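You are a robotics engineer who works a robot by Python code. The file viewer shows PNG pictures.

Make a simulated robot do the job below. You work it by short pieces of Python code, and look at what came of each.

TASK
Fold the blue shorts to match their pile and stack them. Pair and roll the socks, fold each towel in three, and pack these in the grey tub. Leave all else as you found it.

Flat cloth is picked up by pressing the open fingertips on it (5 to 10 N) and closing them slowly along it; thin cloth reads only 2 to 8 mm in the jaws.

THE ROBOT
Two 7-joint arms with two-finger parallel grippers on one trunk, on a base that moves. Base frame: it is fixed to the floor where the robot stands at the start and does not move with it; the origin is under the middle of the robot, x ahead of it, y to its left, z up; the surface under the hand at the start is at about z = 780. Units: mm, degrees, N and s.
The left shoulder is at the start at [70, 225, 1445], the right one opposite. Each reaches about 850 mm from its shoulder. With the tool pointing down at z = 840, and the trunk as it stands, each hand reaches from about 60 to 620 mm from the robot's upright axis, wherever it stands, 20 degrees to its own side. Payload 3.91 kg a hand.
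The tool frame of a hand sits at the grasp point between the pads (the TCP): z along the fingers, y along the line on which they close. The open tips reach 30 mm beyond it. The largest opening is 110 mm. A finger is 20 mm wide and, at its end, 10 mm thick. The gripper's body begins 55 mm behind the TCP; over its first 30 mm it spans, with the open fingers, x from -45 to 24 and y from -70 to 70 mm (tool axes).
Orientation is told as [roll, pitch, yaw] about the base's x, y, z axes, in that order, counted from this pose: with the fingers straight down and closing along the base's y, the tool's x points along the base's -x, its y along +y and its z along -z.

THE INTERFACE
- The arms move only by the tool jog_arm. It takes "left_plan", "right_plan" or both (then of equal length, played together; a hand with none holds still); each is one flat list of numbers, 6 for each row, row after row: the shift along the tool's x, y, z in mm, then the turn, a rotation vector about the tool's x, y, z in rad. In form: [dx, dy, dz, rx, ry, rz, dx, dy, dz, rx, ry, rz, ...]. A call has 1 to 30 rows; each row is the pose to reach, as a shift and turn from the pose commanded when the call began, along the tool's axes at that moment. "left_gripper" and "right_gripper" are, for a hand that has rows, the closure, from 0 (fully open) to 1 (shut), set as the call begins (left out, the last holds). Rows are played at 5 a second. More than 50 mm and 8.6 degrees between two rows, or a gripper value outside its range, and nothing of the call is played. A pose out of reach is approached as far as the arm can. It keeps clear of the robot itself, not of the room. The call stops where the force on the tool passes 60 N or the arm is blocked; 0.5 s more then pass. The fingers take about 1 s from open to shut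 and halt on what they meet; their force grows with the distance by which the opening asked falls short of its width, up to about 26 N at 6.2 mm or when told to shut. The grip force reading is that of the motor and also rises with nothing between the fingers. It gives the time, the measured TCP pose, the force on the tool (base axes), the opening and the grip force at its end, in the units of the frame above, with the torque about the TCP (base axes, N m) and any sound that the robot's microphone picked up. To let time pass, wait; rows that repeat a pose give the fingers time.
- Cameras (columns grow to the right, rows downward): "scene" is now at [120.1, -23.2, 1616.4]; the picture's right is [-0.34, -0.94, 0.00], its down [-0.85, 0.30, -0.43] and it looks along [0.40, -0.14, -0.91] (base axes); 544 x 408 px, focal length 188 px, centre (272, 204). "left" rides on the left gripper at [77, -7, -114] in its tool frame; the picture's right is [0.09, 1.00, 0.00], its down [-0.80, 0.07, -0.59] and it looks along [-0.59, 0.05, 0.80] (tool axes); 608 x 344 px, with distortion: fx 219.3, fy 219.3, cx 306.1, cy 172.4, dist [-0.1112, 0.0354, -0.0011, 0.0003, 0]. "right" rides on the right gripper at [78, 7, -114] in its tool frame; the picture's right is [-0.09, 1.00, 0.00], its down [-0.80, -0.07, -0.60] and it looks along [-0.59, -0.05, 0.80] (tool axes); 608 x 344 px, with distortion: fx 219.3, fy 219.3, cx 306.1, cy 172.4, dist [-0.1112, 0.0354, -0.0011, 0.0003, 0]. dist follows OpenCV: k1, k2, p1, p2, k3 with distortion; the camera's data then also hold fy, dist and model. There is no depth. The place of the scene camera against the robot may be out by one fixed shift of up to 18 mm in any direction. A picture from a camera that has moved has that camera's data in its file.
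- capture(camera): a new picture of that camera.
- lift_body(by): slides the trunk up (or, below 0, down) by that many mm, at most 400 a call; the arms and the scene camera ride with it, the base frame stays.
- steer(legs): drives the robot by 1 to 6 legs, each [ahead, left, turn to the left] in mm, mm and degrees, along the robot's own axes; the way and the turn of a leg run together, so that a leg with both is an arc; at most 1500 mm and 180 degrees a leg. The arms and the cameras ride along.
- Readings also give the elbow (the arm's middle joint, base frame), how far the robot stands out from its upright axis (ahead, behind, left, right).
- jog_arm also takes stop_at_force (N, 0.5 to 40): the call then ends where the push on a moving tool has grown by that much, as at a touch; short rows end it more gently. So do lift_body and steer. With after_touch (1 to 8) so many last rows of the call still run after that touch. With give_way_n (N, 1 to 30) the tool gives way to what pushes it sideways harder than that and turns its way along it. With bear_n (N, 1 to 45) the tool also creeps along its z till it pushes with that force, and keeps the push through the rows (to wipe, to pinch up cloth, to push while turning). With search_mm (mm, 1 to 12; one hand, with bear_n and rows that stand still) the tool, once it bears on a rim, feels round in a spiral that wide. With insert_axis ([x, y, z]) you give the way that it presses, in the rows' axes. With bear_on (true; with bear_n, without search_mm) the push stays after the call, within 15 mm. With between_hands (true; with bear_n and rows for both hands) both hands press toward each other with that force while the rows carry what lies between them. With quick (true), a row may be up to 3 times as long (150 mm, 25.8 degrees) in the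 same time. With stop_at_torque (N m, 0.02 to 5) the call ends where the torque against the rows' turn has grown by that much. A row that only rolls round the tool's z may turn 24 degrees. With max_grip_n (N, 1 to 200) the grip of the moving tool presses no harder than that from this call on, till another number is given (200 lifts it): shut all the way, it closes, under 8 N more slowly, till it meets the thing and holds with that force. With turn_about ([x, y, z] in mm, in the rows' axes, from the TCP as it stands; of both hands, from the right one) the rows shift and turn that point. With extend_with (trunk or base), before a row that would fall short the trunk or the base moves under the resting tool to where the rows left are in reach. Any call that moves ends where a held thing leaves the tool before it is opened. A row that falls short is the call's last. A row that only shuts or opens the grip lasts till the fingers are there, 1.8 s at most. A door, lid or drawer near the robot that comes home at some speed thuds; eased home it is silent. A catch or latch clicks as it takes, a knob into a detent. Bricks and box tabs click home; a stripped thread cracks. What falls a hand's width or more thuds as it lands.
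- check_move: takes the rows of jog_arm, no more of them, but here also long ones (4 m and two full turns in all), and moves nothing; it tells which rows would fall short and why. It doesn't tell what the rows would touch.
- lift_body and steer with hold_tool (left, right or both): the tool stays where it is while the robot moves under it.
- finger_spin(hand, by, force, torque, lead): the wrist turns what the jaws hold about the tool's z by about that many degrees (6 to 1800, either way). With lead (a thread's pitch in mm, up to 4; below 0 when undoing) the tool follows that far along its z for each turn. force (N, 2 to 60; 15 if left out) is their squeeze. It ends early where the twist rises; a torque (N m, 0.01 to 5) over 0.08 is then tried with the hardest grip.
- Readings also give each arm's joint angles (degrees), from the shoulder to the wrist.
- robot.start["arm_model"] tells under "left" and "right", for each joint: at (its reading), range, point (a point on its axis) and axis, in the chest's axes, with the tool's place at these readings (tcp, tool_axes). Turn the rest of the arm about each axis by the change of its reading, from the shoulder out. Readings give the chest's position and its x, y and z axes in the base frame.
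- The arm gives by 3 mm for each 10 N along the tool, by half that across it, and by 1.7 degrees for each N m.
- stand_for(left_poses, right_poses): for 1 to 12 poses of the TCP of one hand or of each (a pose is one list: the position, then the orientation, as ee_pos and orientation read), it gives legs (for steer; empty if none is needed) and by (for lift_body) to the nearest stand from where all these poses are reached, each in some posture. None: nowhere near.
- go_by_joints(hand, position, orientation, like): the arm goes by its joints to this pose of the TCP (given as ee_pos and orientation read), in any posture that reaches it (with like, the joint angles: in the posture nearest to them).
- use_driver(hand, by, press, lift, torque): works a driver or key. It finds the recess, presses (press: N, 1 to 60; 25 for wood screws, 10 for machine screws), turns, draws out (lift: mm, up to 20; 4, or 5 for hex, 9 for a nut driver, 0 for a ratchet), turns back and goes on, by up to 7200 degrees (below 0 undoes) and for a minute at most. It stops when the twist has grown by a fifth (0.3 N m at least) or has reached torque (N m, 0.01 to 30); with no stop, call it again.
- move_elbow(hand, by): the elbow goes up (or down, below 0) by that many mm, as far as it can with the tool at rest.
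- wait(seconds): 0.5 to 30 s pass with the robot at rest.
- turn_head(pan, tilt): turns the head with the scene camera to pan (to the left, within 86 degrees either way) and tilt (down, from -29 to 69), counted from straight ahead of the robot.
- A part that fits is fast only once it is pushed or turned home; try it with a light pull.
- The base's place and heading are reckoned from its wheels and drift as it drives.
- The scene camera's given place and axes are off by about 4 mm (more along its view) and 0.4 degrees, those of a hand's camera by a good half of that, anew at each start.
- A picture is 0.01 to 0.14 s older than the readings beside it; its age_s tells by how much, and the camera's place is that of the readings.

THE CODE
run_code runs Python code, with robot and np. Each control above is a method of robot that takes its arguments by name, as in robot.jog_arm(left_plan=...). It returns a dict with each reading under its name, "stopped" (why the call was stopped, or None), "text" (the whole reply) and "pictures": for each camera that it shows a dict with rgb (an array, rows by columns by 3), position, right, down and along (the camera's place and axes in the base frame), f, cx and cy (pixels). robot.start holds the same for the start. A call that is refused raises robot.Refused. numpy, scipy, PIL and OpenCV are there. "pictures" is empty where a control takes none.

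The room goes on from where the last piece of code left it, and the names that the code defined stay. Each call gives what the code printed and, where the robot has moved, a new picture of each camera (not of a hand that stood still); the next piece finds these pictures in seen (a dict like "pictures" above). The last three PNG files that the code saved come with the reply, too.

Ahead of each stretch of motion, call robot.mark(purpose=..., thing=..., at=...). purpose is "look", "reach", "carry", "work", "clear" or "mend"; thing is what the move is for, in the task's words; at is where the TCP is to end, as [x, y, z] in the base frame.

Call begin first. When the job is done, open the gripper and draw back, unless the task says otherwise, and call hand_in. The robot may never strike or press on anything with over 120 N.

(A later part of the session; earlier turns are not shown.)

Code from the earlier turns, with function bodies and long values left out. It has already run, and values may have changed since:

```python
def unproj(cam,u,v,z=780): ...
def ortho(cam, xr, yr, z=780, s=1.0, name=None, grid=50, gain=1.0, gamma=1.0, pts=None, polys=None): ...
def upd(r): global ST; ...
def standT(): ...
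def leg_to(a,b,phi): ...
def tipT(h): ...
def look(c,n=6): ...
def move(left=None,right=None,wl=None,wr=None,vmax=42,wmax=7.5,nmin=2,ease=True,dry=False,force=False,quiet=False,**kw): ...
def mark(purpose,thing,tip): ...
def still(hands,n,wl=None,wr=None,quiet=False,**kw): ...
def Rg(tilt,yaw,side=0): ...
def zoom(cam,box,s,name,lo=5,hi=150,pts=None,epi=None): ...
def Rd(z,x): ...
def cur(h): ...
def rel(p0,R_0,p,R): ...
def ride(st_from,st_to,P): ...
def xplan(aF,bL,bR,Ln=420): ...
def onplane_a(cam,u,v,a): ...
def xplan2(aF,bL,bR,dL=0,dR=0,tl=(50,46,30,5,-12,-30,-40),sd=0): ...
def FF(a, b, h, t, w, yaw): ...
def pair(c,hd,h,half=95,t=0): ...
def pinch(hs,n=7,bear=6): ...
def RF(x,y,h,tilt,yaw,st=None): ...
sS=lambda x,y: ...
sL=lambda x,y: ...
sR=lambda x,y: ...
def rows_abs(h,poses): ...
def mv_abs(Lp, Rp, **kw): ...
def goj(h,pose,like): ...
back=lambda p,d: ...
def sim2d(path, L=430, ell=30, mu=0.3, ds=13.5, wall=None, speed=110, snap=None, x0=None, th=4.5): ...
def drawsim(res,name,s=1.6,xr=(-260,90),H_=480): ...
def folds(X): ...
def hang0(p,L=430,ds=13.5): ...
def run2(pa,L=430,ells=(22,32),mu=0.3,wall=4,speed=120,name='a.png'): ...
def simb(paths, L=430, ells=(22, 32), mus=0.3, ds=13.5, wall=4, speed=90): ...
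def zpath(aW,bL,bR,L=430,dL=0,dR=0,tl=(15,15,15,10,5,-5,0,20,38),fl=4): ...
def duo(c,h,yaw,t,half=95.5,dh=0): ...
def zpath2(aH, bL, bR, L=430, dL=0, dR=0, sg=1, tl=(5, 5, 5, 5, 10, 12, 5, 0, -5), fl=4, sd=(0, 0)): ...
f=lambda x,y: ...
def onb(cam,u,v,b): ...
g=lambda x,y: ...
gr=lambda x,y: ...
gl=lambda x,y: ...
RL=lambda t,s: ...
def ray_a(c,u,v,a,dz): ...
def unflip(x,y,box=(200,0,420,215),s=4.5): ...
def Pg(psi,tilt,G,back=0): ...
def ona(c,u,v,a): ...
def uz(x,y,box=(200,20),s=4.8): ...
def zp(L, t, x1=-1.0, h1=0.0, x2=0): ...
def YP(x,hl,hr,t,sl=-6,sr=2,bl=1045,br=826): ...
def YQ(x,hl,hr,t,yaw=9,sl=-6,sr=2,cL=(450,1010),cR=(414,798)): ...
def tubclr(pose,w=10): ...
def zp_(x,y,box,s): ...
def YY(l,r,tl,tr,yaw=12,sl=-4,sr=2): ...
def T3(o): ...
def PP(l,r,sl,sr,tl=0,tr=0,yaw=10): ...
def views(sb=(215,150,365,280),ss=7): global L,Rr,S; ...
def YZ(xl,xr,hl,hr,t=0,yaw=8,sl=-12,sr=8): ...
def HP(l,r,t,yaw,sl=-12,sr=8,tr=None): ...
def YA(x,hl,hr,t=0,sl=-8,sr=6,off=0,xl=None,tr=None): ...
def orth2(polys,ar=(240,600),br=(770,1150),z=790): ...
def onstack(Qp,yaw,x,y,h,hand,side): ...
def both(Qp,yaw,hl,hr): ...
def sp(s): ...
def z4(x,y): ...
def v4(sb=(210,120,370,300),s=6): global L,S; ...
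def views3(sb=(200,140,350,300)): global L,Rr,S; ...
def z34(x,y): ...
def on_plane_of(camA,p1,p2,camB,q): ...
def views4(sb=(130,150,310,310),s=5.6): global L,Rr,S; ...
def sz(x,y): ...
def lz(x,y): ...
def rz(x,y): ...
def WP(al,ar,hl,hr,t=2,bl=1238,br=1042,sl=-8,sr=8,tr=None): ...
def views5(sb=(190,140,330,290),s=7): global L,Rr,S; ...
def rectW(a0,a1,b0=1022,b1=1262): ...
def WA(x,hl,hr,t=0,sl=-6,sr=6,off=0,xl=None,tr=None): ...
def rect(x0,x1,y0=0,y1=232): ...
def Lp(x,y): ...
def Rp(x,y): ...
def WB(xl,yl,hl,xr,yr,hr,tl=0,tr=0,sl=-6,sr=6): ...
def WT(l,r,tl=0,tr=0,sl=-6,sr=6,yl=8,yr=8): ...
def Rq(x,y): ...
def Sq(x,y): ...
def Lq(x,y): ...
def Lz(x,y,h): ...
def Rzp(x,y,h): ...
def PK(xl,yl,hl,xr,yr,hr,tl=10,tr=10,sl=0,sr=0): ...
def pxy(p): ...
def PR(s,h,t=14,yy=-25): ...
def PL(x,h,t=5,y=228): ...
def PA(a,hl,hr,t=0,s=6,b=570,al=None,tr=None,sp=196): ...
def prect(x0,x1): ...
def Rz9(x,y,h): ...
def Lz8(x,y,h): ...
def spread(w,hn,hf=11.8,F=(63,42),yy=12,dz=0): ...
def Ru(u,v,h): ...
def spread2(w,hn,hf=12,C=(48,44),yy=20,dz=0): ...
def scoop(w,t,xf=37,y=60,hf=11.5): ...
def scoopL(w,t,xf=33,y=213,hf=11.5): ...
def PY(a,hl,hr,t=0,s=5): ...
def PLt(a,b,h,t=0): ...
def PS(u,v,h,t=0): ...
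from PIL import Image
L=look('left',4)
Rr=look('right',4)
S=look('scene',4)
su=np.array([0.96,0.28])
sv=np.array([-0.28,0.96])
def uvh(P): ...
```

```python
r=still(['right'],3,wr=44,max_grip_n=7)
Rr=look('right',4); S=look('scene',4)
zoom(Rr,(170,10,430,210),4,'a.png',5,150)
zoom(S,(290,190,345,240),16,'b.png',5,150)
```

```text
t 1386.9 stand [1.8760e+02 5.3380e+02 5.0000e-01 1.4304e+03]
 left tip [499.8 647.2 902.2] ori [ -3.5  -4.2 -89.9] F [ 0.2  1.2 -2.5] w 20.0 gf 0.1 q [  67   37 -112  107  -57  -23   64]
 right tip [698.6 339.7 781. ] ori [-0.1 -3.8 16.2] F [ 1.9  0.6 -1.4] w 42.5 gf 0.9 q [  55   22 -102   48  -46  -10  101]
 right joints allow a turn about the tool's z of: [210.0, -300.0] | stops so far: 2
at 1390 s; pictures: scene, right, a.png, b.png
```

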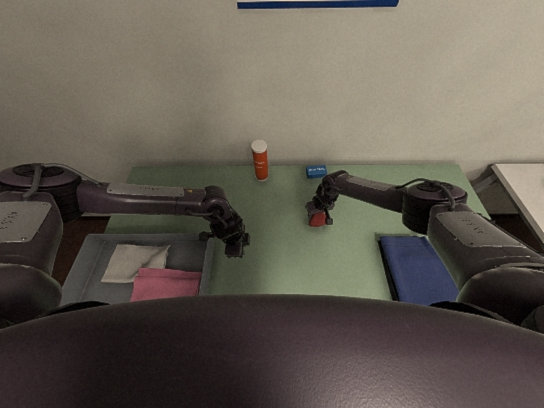

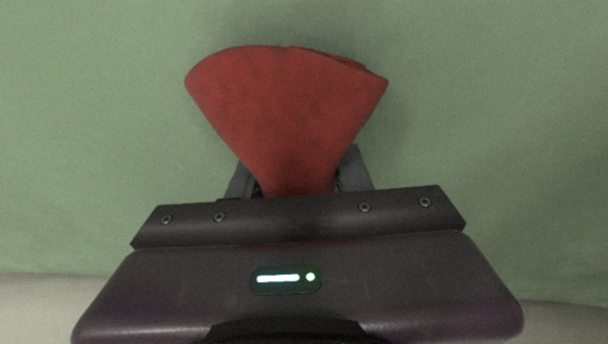

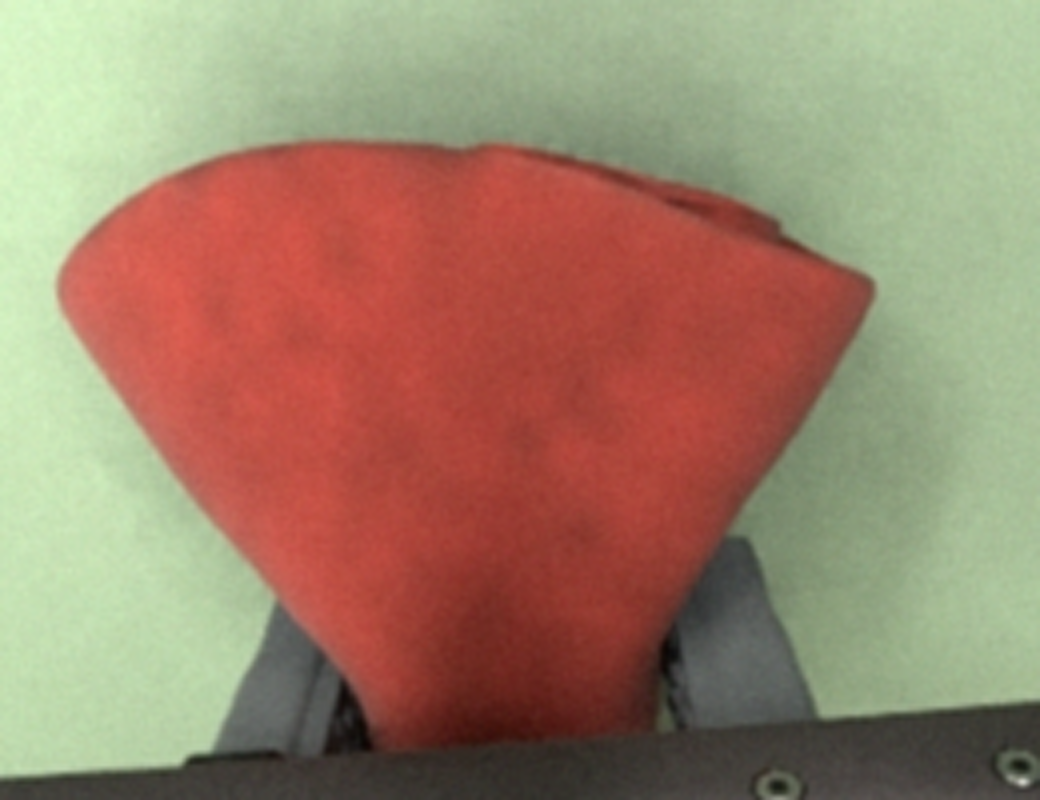

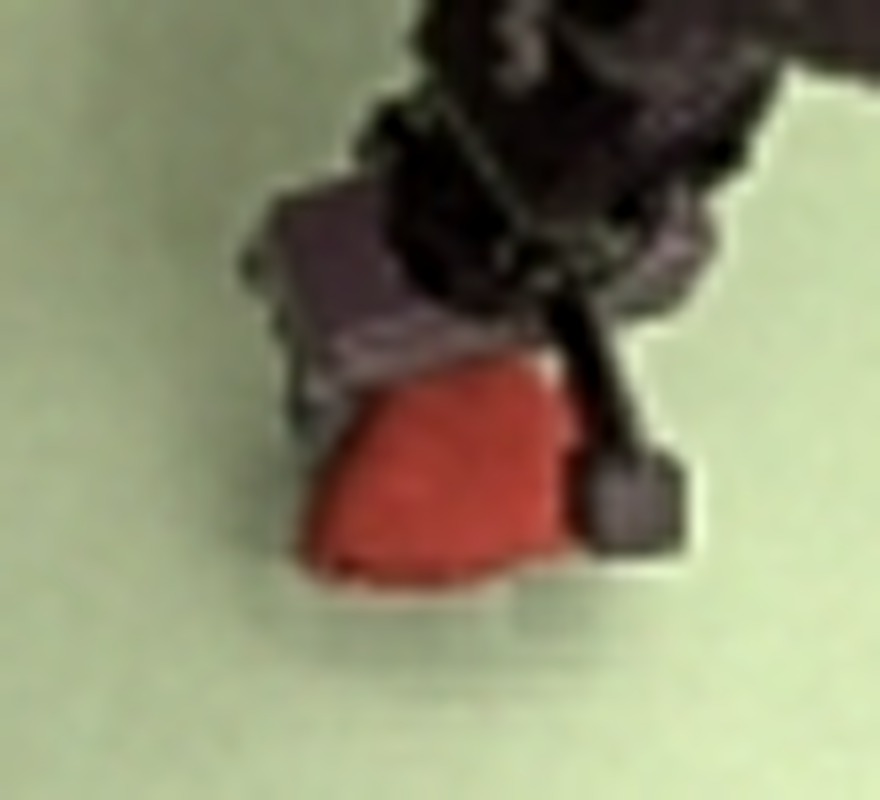

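```python
p=PS(762,131,42,4)
mark('carry','rolled red socks',p[0])
r=move(right=[p],vmax=8)
Rr=look('right',4); S=look('scene',4)
zoom(Rr,(170,10,430,210),4,'a.png',5,150)
zoom(S,(290,190,345,240),16,'b.png',5,150)
```

```text
t 1392.8 stand [1.8760e+02 5.3380e+02 5.0000e-01 1.4304e+03]
 left tip [499.8 647.1 902.2] ori [ -3.5  -4.2 -89.9] F [ 0.2  1.3 -2.4] w 20.0 gf 0.1 q [  67   37 -112  107  -57  -23   64]
 right tip [694.7 339.1 820.8] ori [-0.1 -4.1 16.2] F [-1.1 -0.4 -2.1] w 44.9 gf 0.6 q [  59   29 -102   61  -49  -13  106]
 right joints allow a turn about the tool's z of: [210.0, -300.0] | stops so far: 2
at 1394 s; pictures: scene, right, a.png, b.png
```

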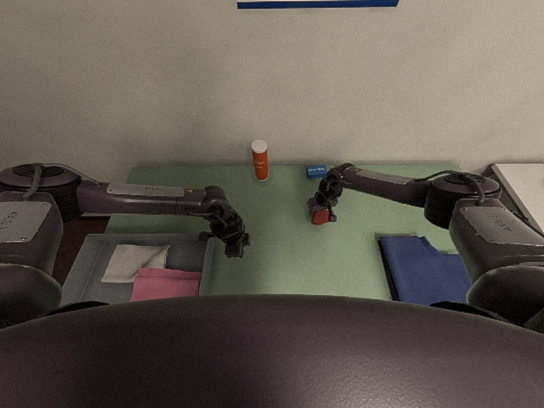

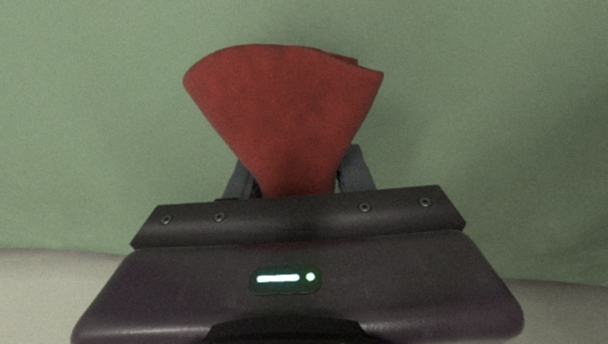

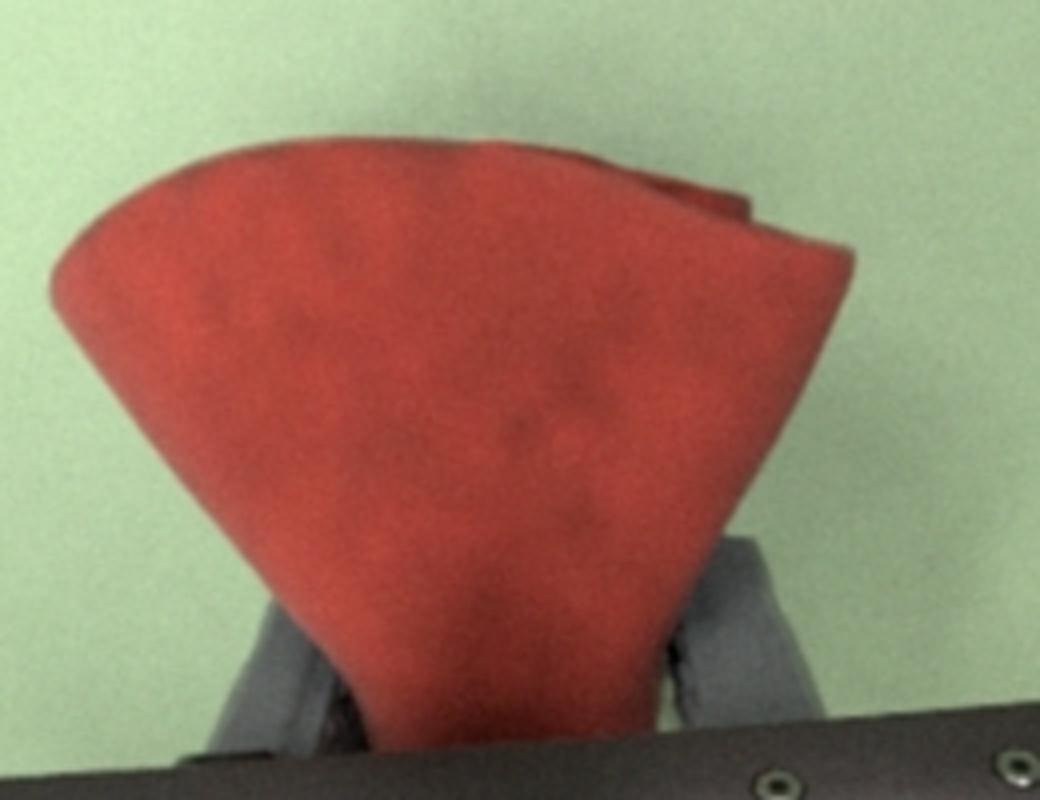

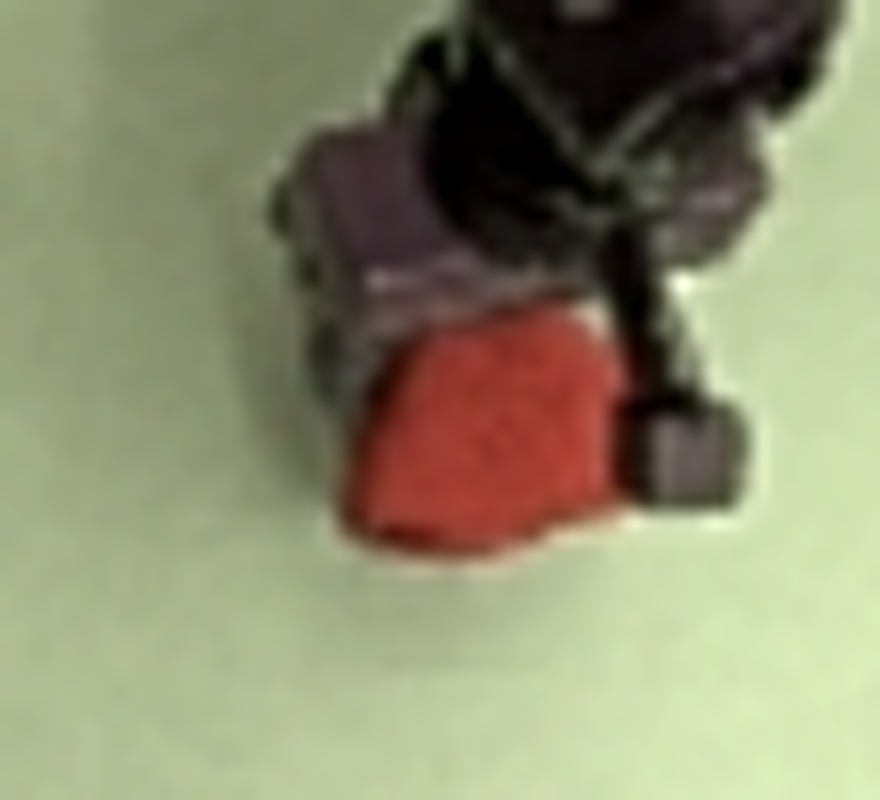

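```python
th=np.radians(48)
RL=np.array([[0,np.cos(th),-np.sin(th)],[1,0,0],[0,-np.sin(th),-np.cos(th)]]).T
print(np.linalg.det(RL))
pl=([517,745,779+190],RL)
pr1=PS(745,140,110,4)
pr=([560,470,779+180],Rg(6,0,0))
print(pr[1])
print(move(left=[([505,670,779+160],None)] if False else [pl],right=[pr1,pr],vmax=24,wmax=5,dry=True))
```

```text
1.0000000000000002
[[-0.9945219   0.          0.10452846]
 [ 0.          1.          0.        ]
 [-0.10452846  0.         -0.9945219 ]]
Traceback (most recent call last):
  File "code489", line 8, in <module>
    print(move(left=[([505,670,779+160],None)] if False else [pl],right=[pr1,pr],vmax=24,wmax=5,dry=True))
          ~~~~^^^^^^^^^^^^^^^^^^^^^^^^^^^^^^^^^^^^^^^^^^^^^^^^^^^^^^^^^^^^^^^^^^^^^^^^^^^^^^^^^^^^^^^^^^^
  File "code17", line 54, in move
    out=rows_for(wps,vmax,wmax,nmin,ease);N=len(next(iter(out.values())))
  File "code17", line 30, in rows_for
    F[h]=(PchipInterpolator(s,P_),PchipInterpolator(s,Q))
          ~~~~~~~~~~~~~~~~~^^^^^^
ValueError: The length of `y` along `axis`=0 doesn't match the length of `x`
at 1394 s; pictures: none, as the robot has not moved
```

```python
def RLt(deg):
    th=np.radians(deg)
    return np.array([[0,np.cos(th),-np.sin(th)],[1,0,0],[0,-np.sin(th),-np.cos(th)]]).T
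pl1=([506,675,779+165],RLt(20)); pl=([517,745,779+190],RLt(48))
ok=move(left=[pl1,pl],right=[pr1,pr],vmax=24,wmax=5,dry=True)
print(ok)
if ok:
    mark('carry','rolled red socks',pr[0])
    r=move(left=[pl1,pl],right=[pr1,pr],wl=110,vmax=24,wmax=5)
    Rr=look('right',4); S=look('scene',4); L=look('left',6)
    zoom(Rr,(170,10,430,210),4,'a.png',5,150)
    Image.fromarray(np.clip(L['rgb'],0,255).astype(np.uint8)).resize((1216,688),Image.LANCZOS).save('b.png')
```

```text
rows 13 every row is in reach
True
t 1397.9 stand [1.8760e+02 5.3380e+02 5.0000e-01 1.4296e+03]
 left tip [517.2 745.6 969.3] ori [ -0.3 -48.  -89.6] F [ 1.1 -0.1 -3.8] w 110.0 gf 0.1 q [  62   77 -110  105  -27   28   24]
 right tip [560.1 470.3 959.7] ori [ 0.1 -5.7  0.1] F [ 2.8 -1.  -2. ] w 44.0 gf 0.5 q [ 63  29 -95 105 -77 -33 164]
 left joints allow a turn about the tool's z of: [200.0, -150.0] | right joints allow a turn about the tool's z of: [10.0, -360.0] | stops so far: 2
at 1398 s; pictures: scene, right, left, a.png, b.png
```

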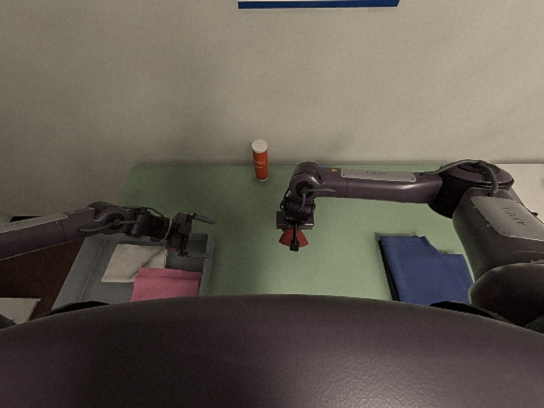

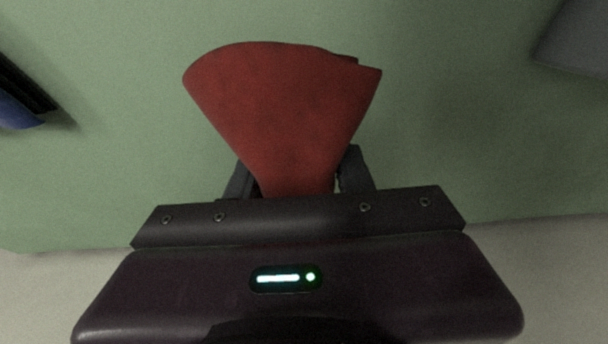

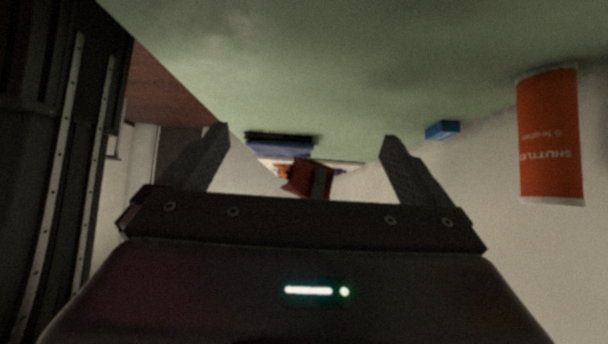

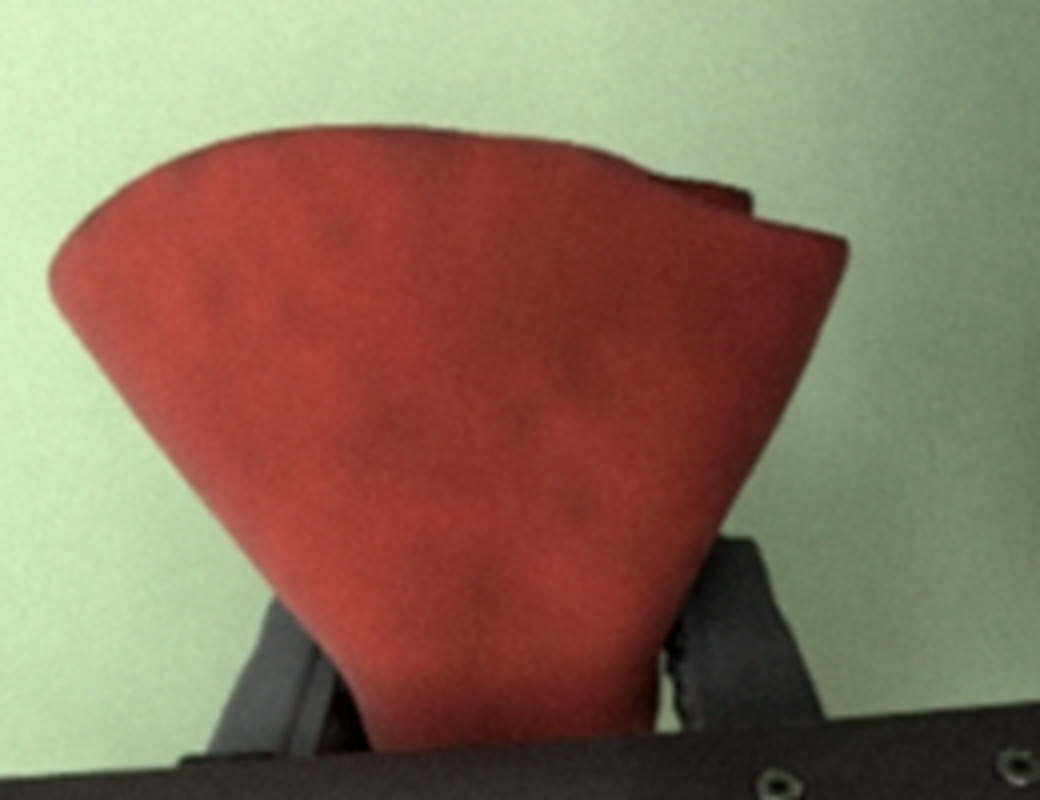

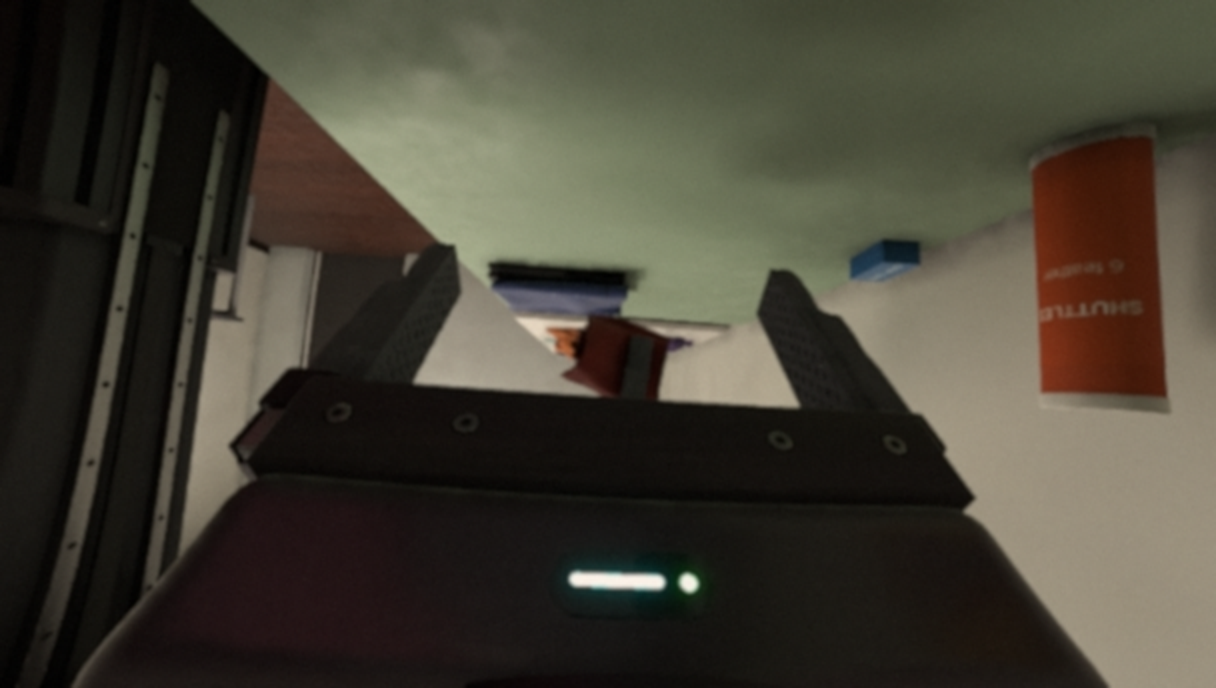

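```python
L=look('left',10)
im=np.clip(L['rgb'][140:205,265:355].astype(float),0,255)
im=np.clip((im-5)/(90-5),0,1)**0.7*255
Image.fromarray(im[::-1,::-1].astype(np.uint8)).resize((90*12,65*12),Image.BICUBIC).save('a.png')
def onb(cam,u,v,b):
    P1=np.array(unproj(cam,u,v,700.)); P2=np.array(unproj(cam,u,v,1300.))
    t=(b-P1[1])/(P2[1]-P1[1]); return P1+t*(P2-P1)
for uv in ((295,157),(308,158),(334,169),(281,187),(320,168),(330,198),(304,197)):
    try: print(uv,np.round(onb(L,*uv,490)-[0,0,779]))
    except Exception as e: print(uv,e)
print(tipT('right'))
```

```text
(295, 157) [509. 490. 160.]
(308, 158) [534. 490. 160.]
(334, 169) [585. 490. 177.]
(281, 187) [487. 490. 219.]
(320, 168) [558. 490. 177.]
(330, 198) [581. 490. 233.]
(304, 197) [532. 490. 234.]
[560.06402944 470.33573119 959.74837837]
at 1398 s; pictures: a.png
```

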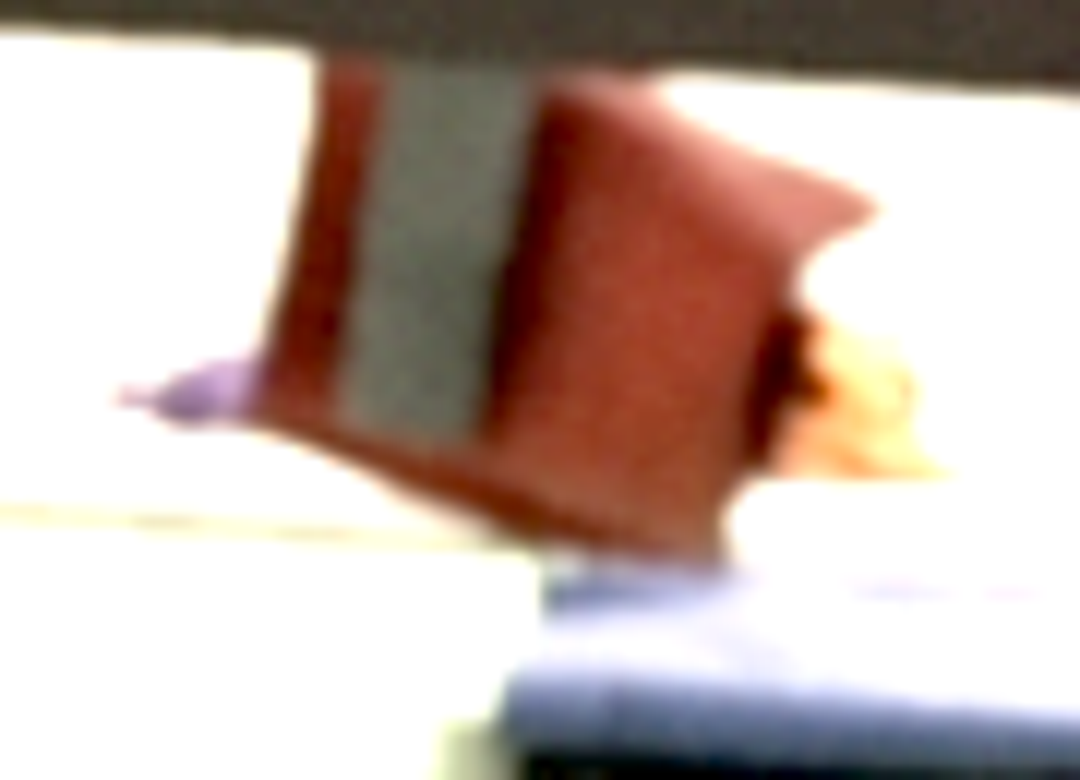

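```python
mark('carry','rolled red socks',[522,880,779+180])
r=upd(robot.steer(legs=[leg_to(148,942,0.0)]))
print(r['stopped'],standT(),tipT('right'),tipT('left'))
S=look('scene',6); L=look('left',6); Rr=look('right',6)
ortho(S,(380,640),(740,1120),783,2.5,'a.png',50,1.8)
Image.fromarray(np.clip(L['rgb']*1.6,0,255).astype(np.uint8)[::-1,::-1]).resize((1216,688),Image.LANCZOS).save('b.png')
Image.fromarray(np.clip(Rr['rgb']*1.3,0,255).astype(np.uint8)[::-1,::-1]).resize((1216,688),Image.LANCZOS).save('c.png')
```

```text
None (np.float64(149.62012980151724), np.float64(945.6781253461332), -0.8999999999999986, 1429.6) [520.00760946 876.59098884 960.0483329 ] [ 483.39968641 1152.62726804  968.66529797]
at 1412 s; pictures: scene, right, left, a.png, b.png, c.png
```

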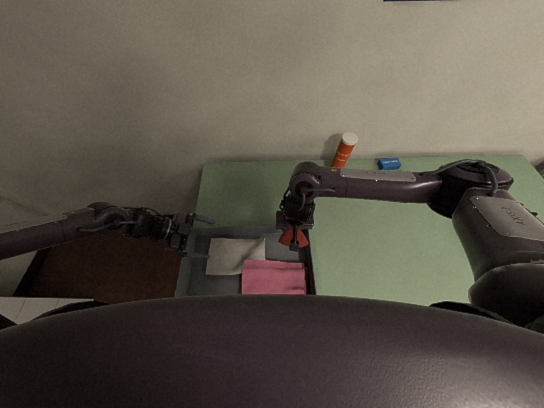

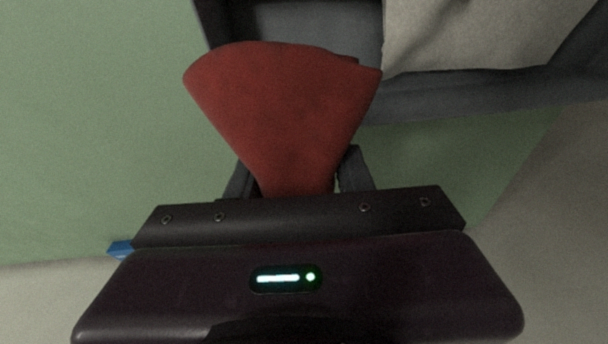

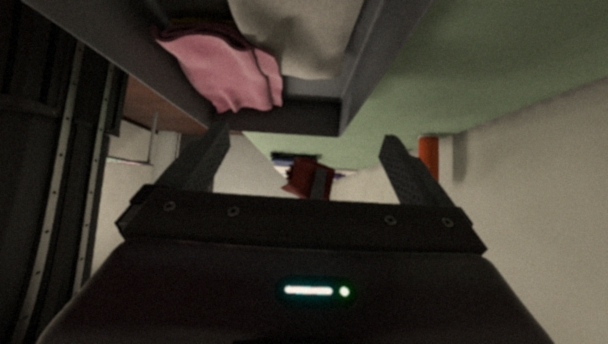

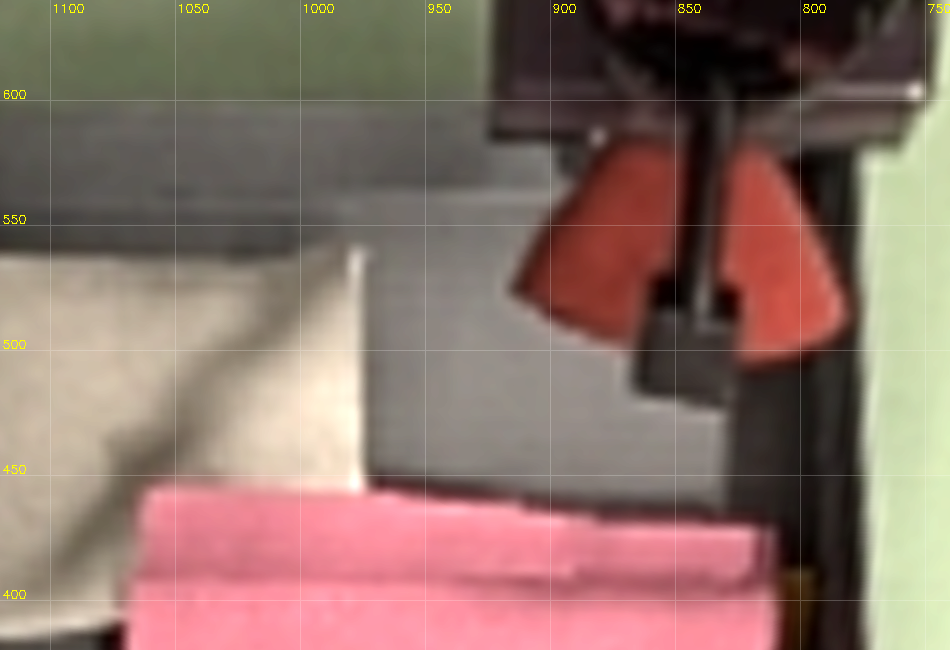

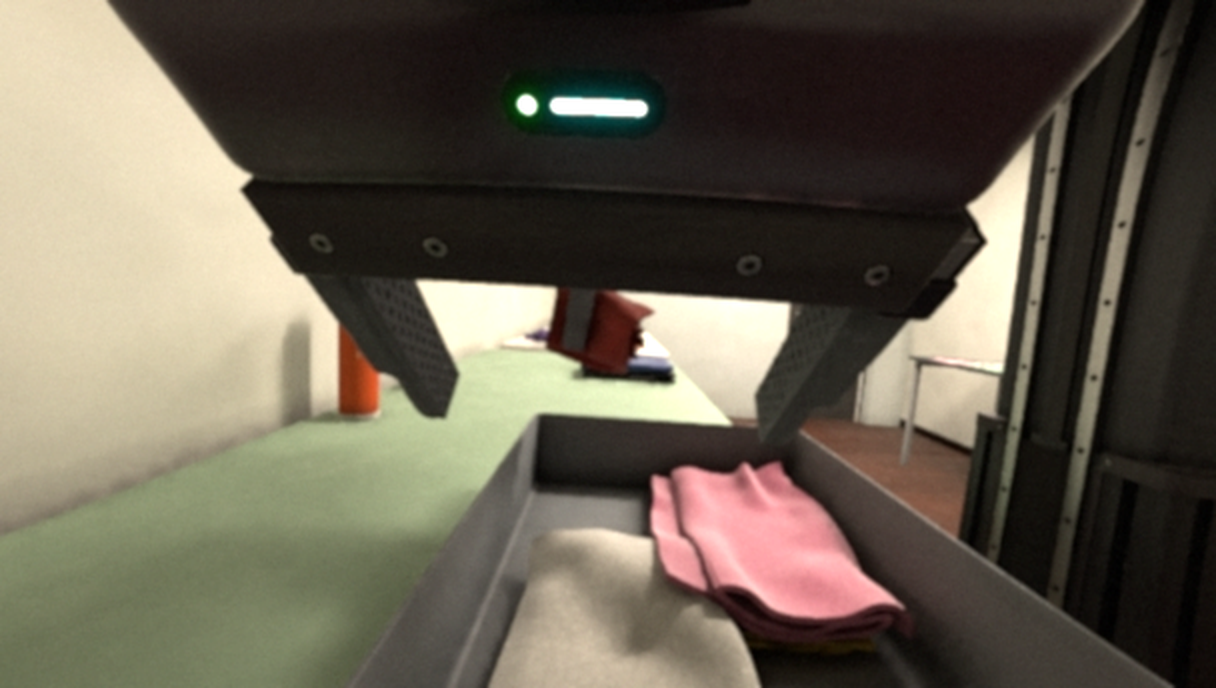

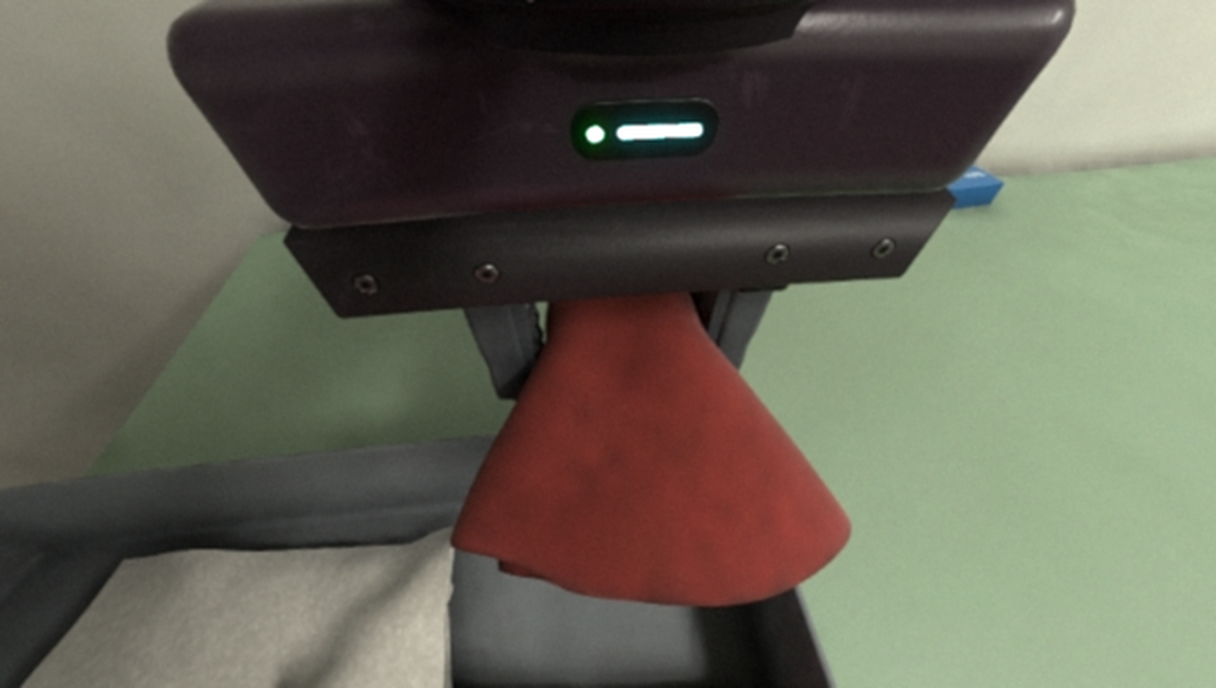

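```python
def f(u,v): return (607.5-u/2, 343.5-v/2)
print('L rim corner',np.round(unproj(L,*f(540,415),877)))
print('L floor corner',np.round(unproj(L,*f(533,487),783)))
print('L far rim',np.round(unproj(L,*f(360,672),877)),np.round(unproj(L,*f(440,553),877)))
print('L far floor',np.round(unproj(L,*f(462,685),783)),np.round(unproj(L,*f(500,575),783)))
print('L right rim',np.round(unproj(L,*f(730,426),877)))
for z in (790,800,815): print('L pink far edge',z-779,np.round(unproj(L,*f(652,478),z)),np.round(unproj(L,*f(652,535),z)),np.round(unproj(L,*f(668,578),z)))
print('R far rim',np.round(unproj(Rr,*f(480,437),877)),np.round(unproj(Rr,*f(100,476),877)))
print('R right rim',np.round(unproj(Rr,*f(800,595),877)),np.round(unproj(Rr,*f(828,680),877)))
for z in (790,810,825): print('R white edge',z-779,np.round(unproj(Rr,*f(452,530),z)),np.round(unproj(Rr,*f(450,680),z)))
for tl in (0,3,6):
  for yw in (0,6):
    p=([520,885,779+22],Rg(tl,yw,0)); print(tl,yw,tubclr(p,110))
```

```text
L rim corner [557. 848. 877.]
L floor corner [564. 825. 783.]
L far rim [ 558. 1188.  877.] [ 559. 1115.  877.]
L far floor [ 553. 1098.  783.] [558. 994. 783.]
L right rim [346. 834. 877.]
L pink far edge 11 [422. 786. 790.] [432. 923. 790.] [424. 988. 790.]
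L pink far edge 21 [425. 810. 800.] [434. 941. 800.] [ 427. 1003.  800.]
L pink far edge 36 [429. 846. 815.] [438. 968. 815.] [ 430. 1026.  815.]
R far rim [562. 947. 877.] [ 560. 1172.  877.]
R right rim [459. 795. 877.] [426. 796. 877.]
R white edge 11 [541. 986. 790.] [451. 979. 790.]
R white edge 31 [534. 979. 810.] [450. 973. 810.]
R white edge 46 [528. 975. 825.] [449. 969. 825.]
0 0 9.0
0 6 9.0
3 0 10.9
3 6 10.6
6 0 12.5
6 6 12.2
at 1412 s; pictures: none, as the robot has not moved
```

```python
p1=([514,884,779+90],Rg(4,2,0)); p2=([511,886,779+30],Rg(3,2,0))
print(tubclr(p1,44),tubclr(p2,44),tubclr(([510,886,779+12],Rg(3,2,0)),110))
ok=move(right=[p1,p2],vmax=20,dry=True)
if ok:
    mark('carry','rolled red socks',[510,886,779+12])
    r=move(right=[p1,p2],vmax=20)
    S=look('scene',6); L=look('left',6); Rr=look('right',6)
    im=np.clip(L['rgb'][40:150,240:380].astype(float),0,255)
    im=np.clip((im-5)/(110-5),0,1)**0.7*255
    Image.fromarray(im[::-1,::-1].astype(np.uint8)).resize((140*8,110*8),Image.BICUBIC).save('a.png')
    Image.fromarray(np.clip(Rr['rgb']*1.3,0,255).astype(np.uint8)[::-1,::-1]).resize((1216,688),Image.LANCZOS).save('b.png')
```

```text
75.1 18.6 5.1
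rows 9 every row is in reach
t 1414.2 stand [ 1.4960e+02  9.4540e+02 -9.0000e-01  1.4296e+03]
 left tip [ 483.6 1150.7  968.9] ori [ -0.3 -48.  -91. ] F [ 0.5  0.9 -3.1] w 110.0 gf 0.0 q [  62   77 -110  105  -27   28   24]
 right tip [510.6 884.  809. ] ori [ 0.2 -3.   2.1] F [ 2.2 -1.1 -0.3] w 44.0 gf 0.1 q [  52   20 -105   80  -52  -32  140]
 right joints allow a turn about the tool's z of: [180.0, -340.0] | stops so far: 2
at 1415 s; pictures: scene, right, a.png, b.png
```

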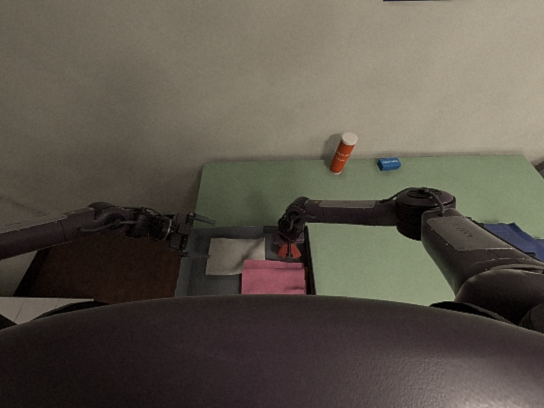

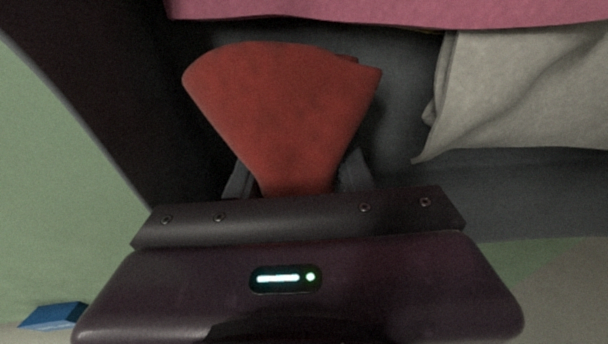

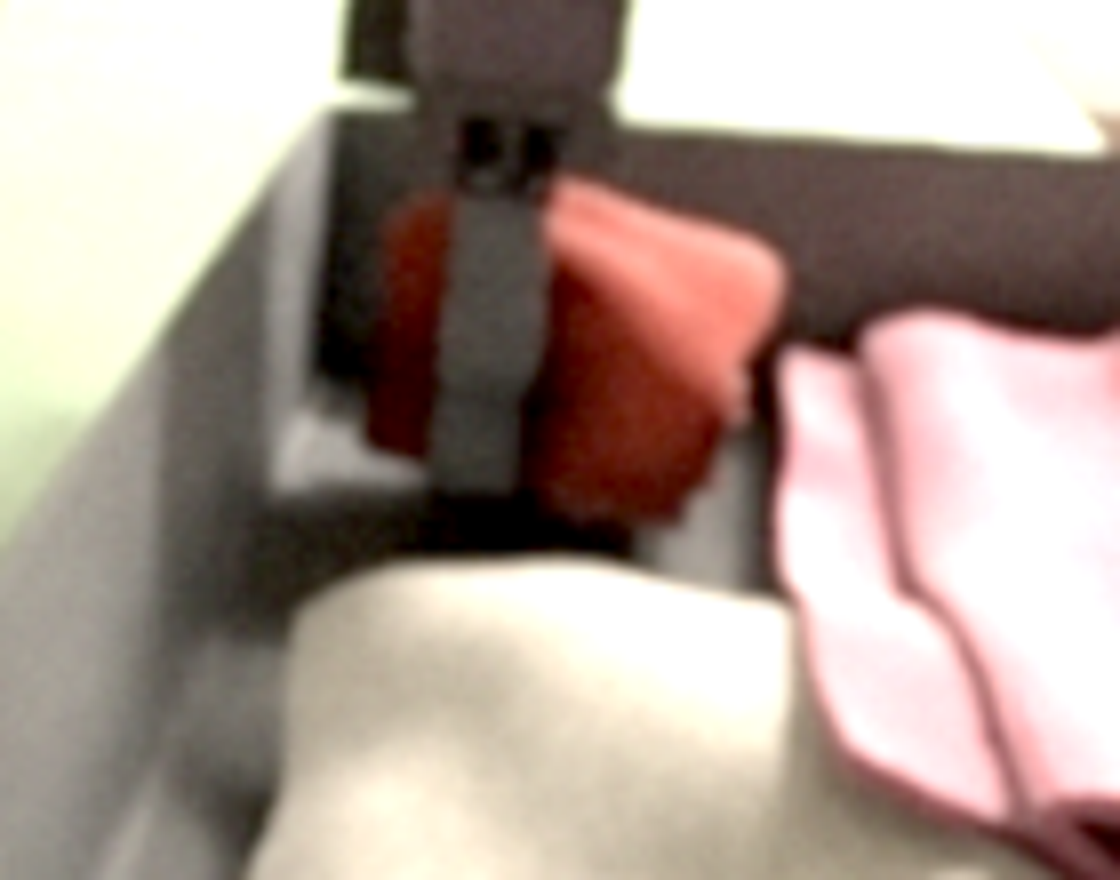

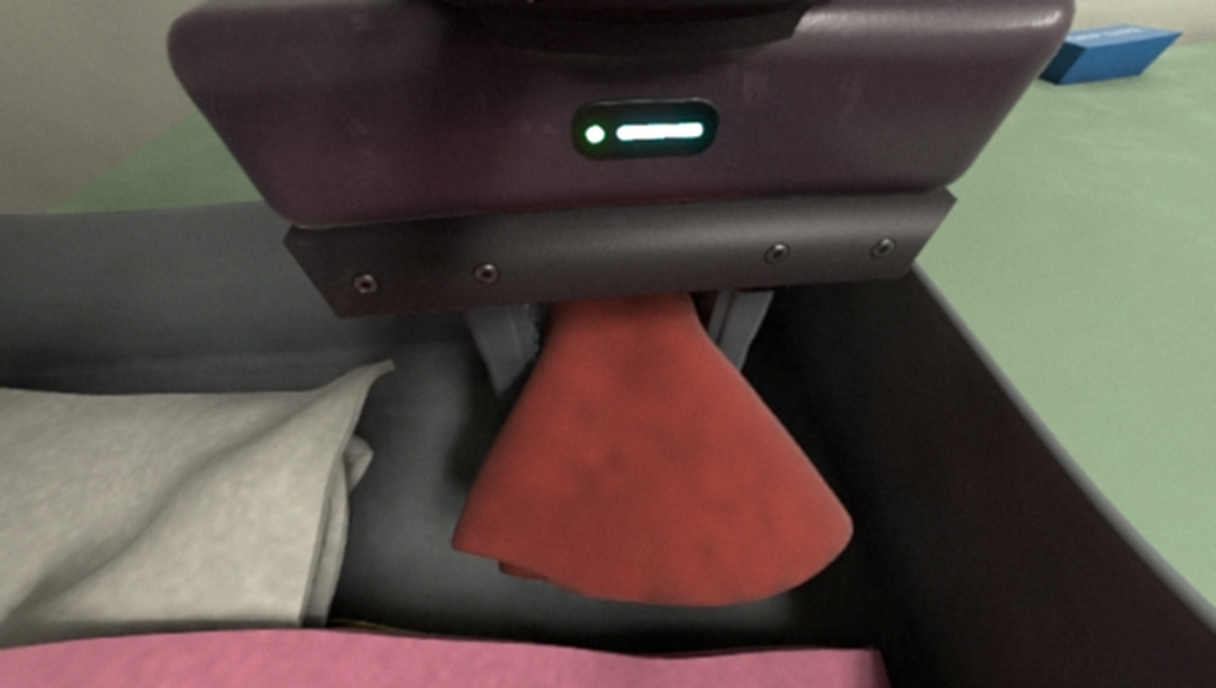

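```python
p3=([510,892,779+13],Rg(3,2,0))
mark('carry','rolled red socks',p3[0])
r=move(right=[p3],vmax=6,stop_at_force=6)
print(r['stopped'] if isinstance(r,dict) else r)
mark('clear','rolled red socks',p3[0])
r=still(['right'],2,wr=70,max_grip_n=7)
L=look('left',6); Rr=look('right',6)
def lz(name='a.png'):
    im=np.clip(L['rgb'][40:150,240:380].astype(float),0,255)
    im=np.clip((im-5)/(110-5),0,1)**0.7*255
    Image.fromarray(im[::-1,::-1].astype(np.uint8)).resize((140*8,110*8),Image.BICUBIC).save(name)
def rz(name='b.png',g=1.3):
    Image.fromarray(np.clip(Rr['rgb']*g,0,255).astype(np.uint8)[::-1,::-1]).resize((1216,688),Image.LANCZOS).save(name)
lz(); rz()
```

```text
t 1415.9 stand [ 1.4960e+02  9.4540e+02 -9.0000e-01  1.4297e+03]
 left tip [ 483.6 1150.7  968.9] ori [ -0.3 -48.  -91. ] F [ 0.5  0.9 -3.2] w 110.0 gf 0.0 q [  62   77 -110  105  -27   28   24]
 right tip [510.  891.8 792.2] ori [-0.3 -2.9  2.2] F [ 4.1 -1.2  1.3] w 44.0 gf 0.7 q [  50   17 -105   75  -51  -32  139]
 right joints allow a turn about the tool's z of: [180.0, -340.0] | stops so far: 2
None
t 1417.1 stand [ 1.4960e+02  9.4540e+02 -9.0000e-01  1.4296e+03]
 left tip [ 483.6 1150.7  968.9] ori [ -0.3 -48.  -91. ] F [ 0.5  0.9 -3.1] w 110.0 gf 0.1 q [  62   77 -110  105  -27   28   24]
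 right tip [509.9 892.6 791.6] ori [-0.4 -2.8  1.7] F [ 3.3 -1.5  0.5] w 70.0 gf 0.4 q [  50   17 -105   75  -51  -32  139]
 right joints allow a turn about the tool's z of: [180.0, -340.0] | stops so far: 2
at 1418 s; pictures: scene, right, a.png, b.png
```

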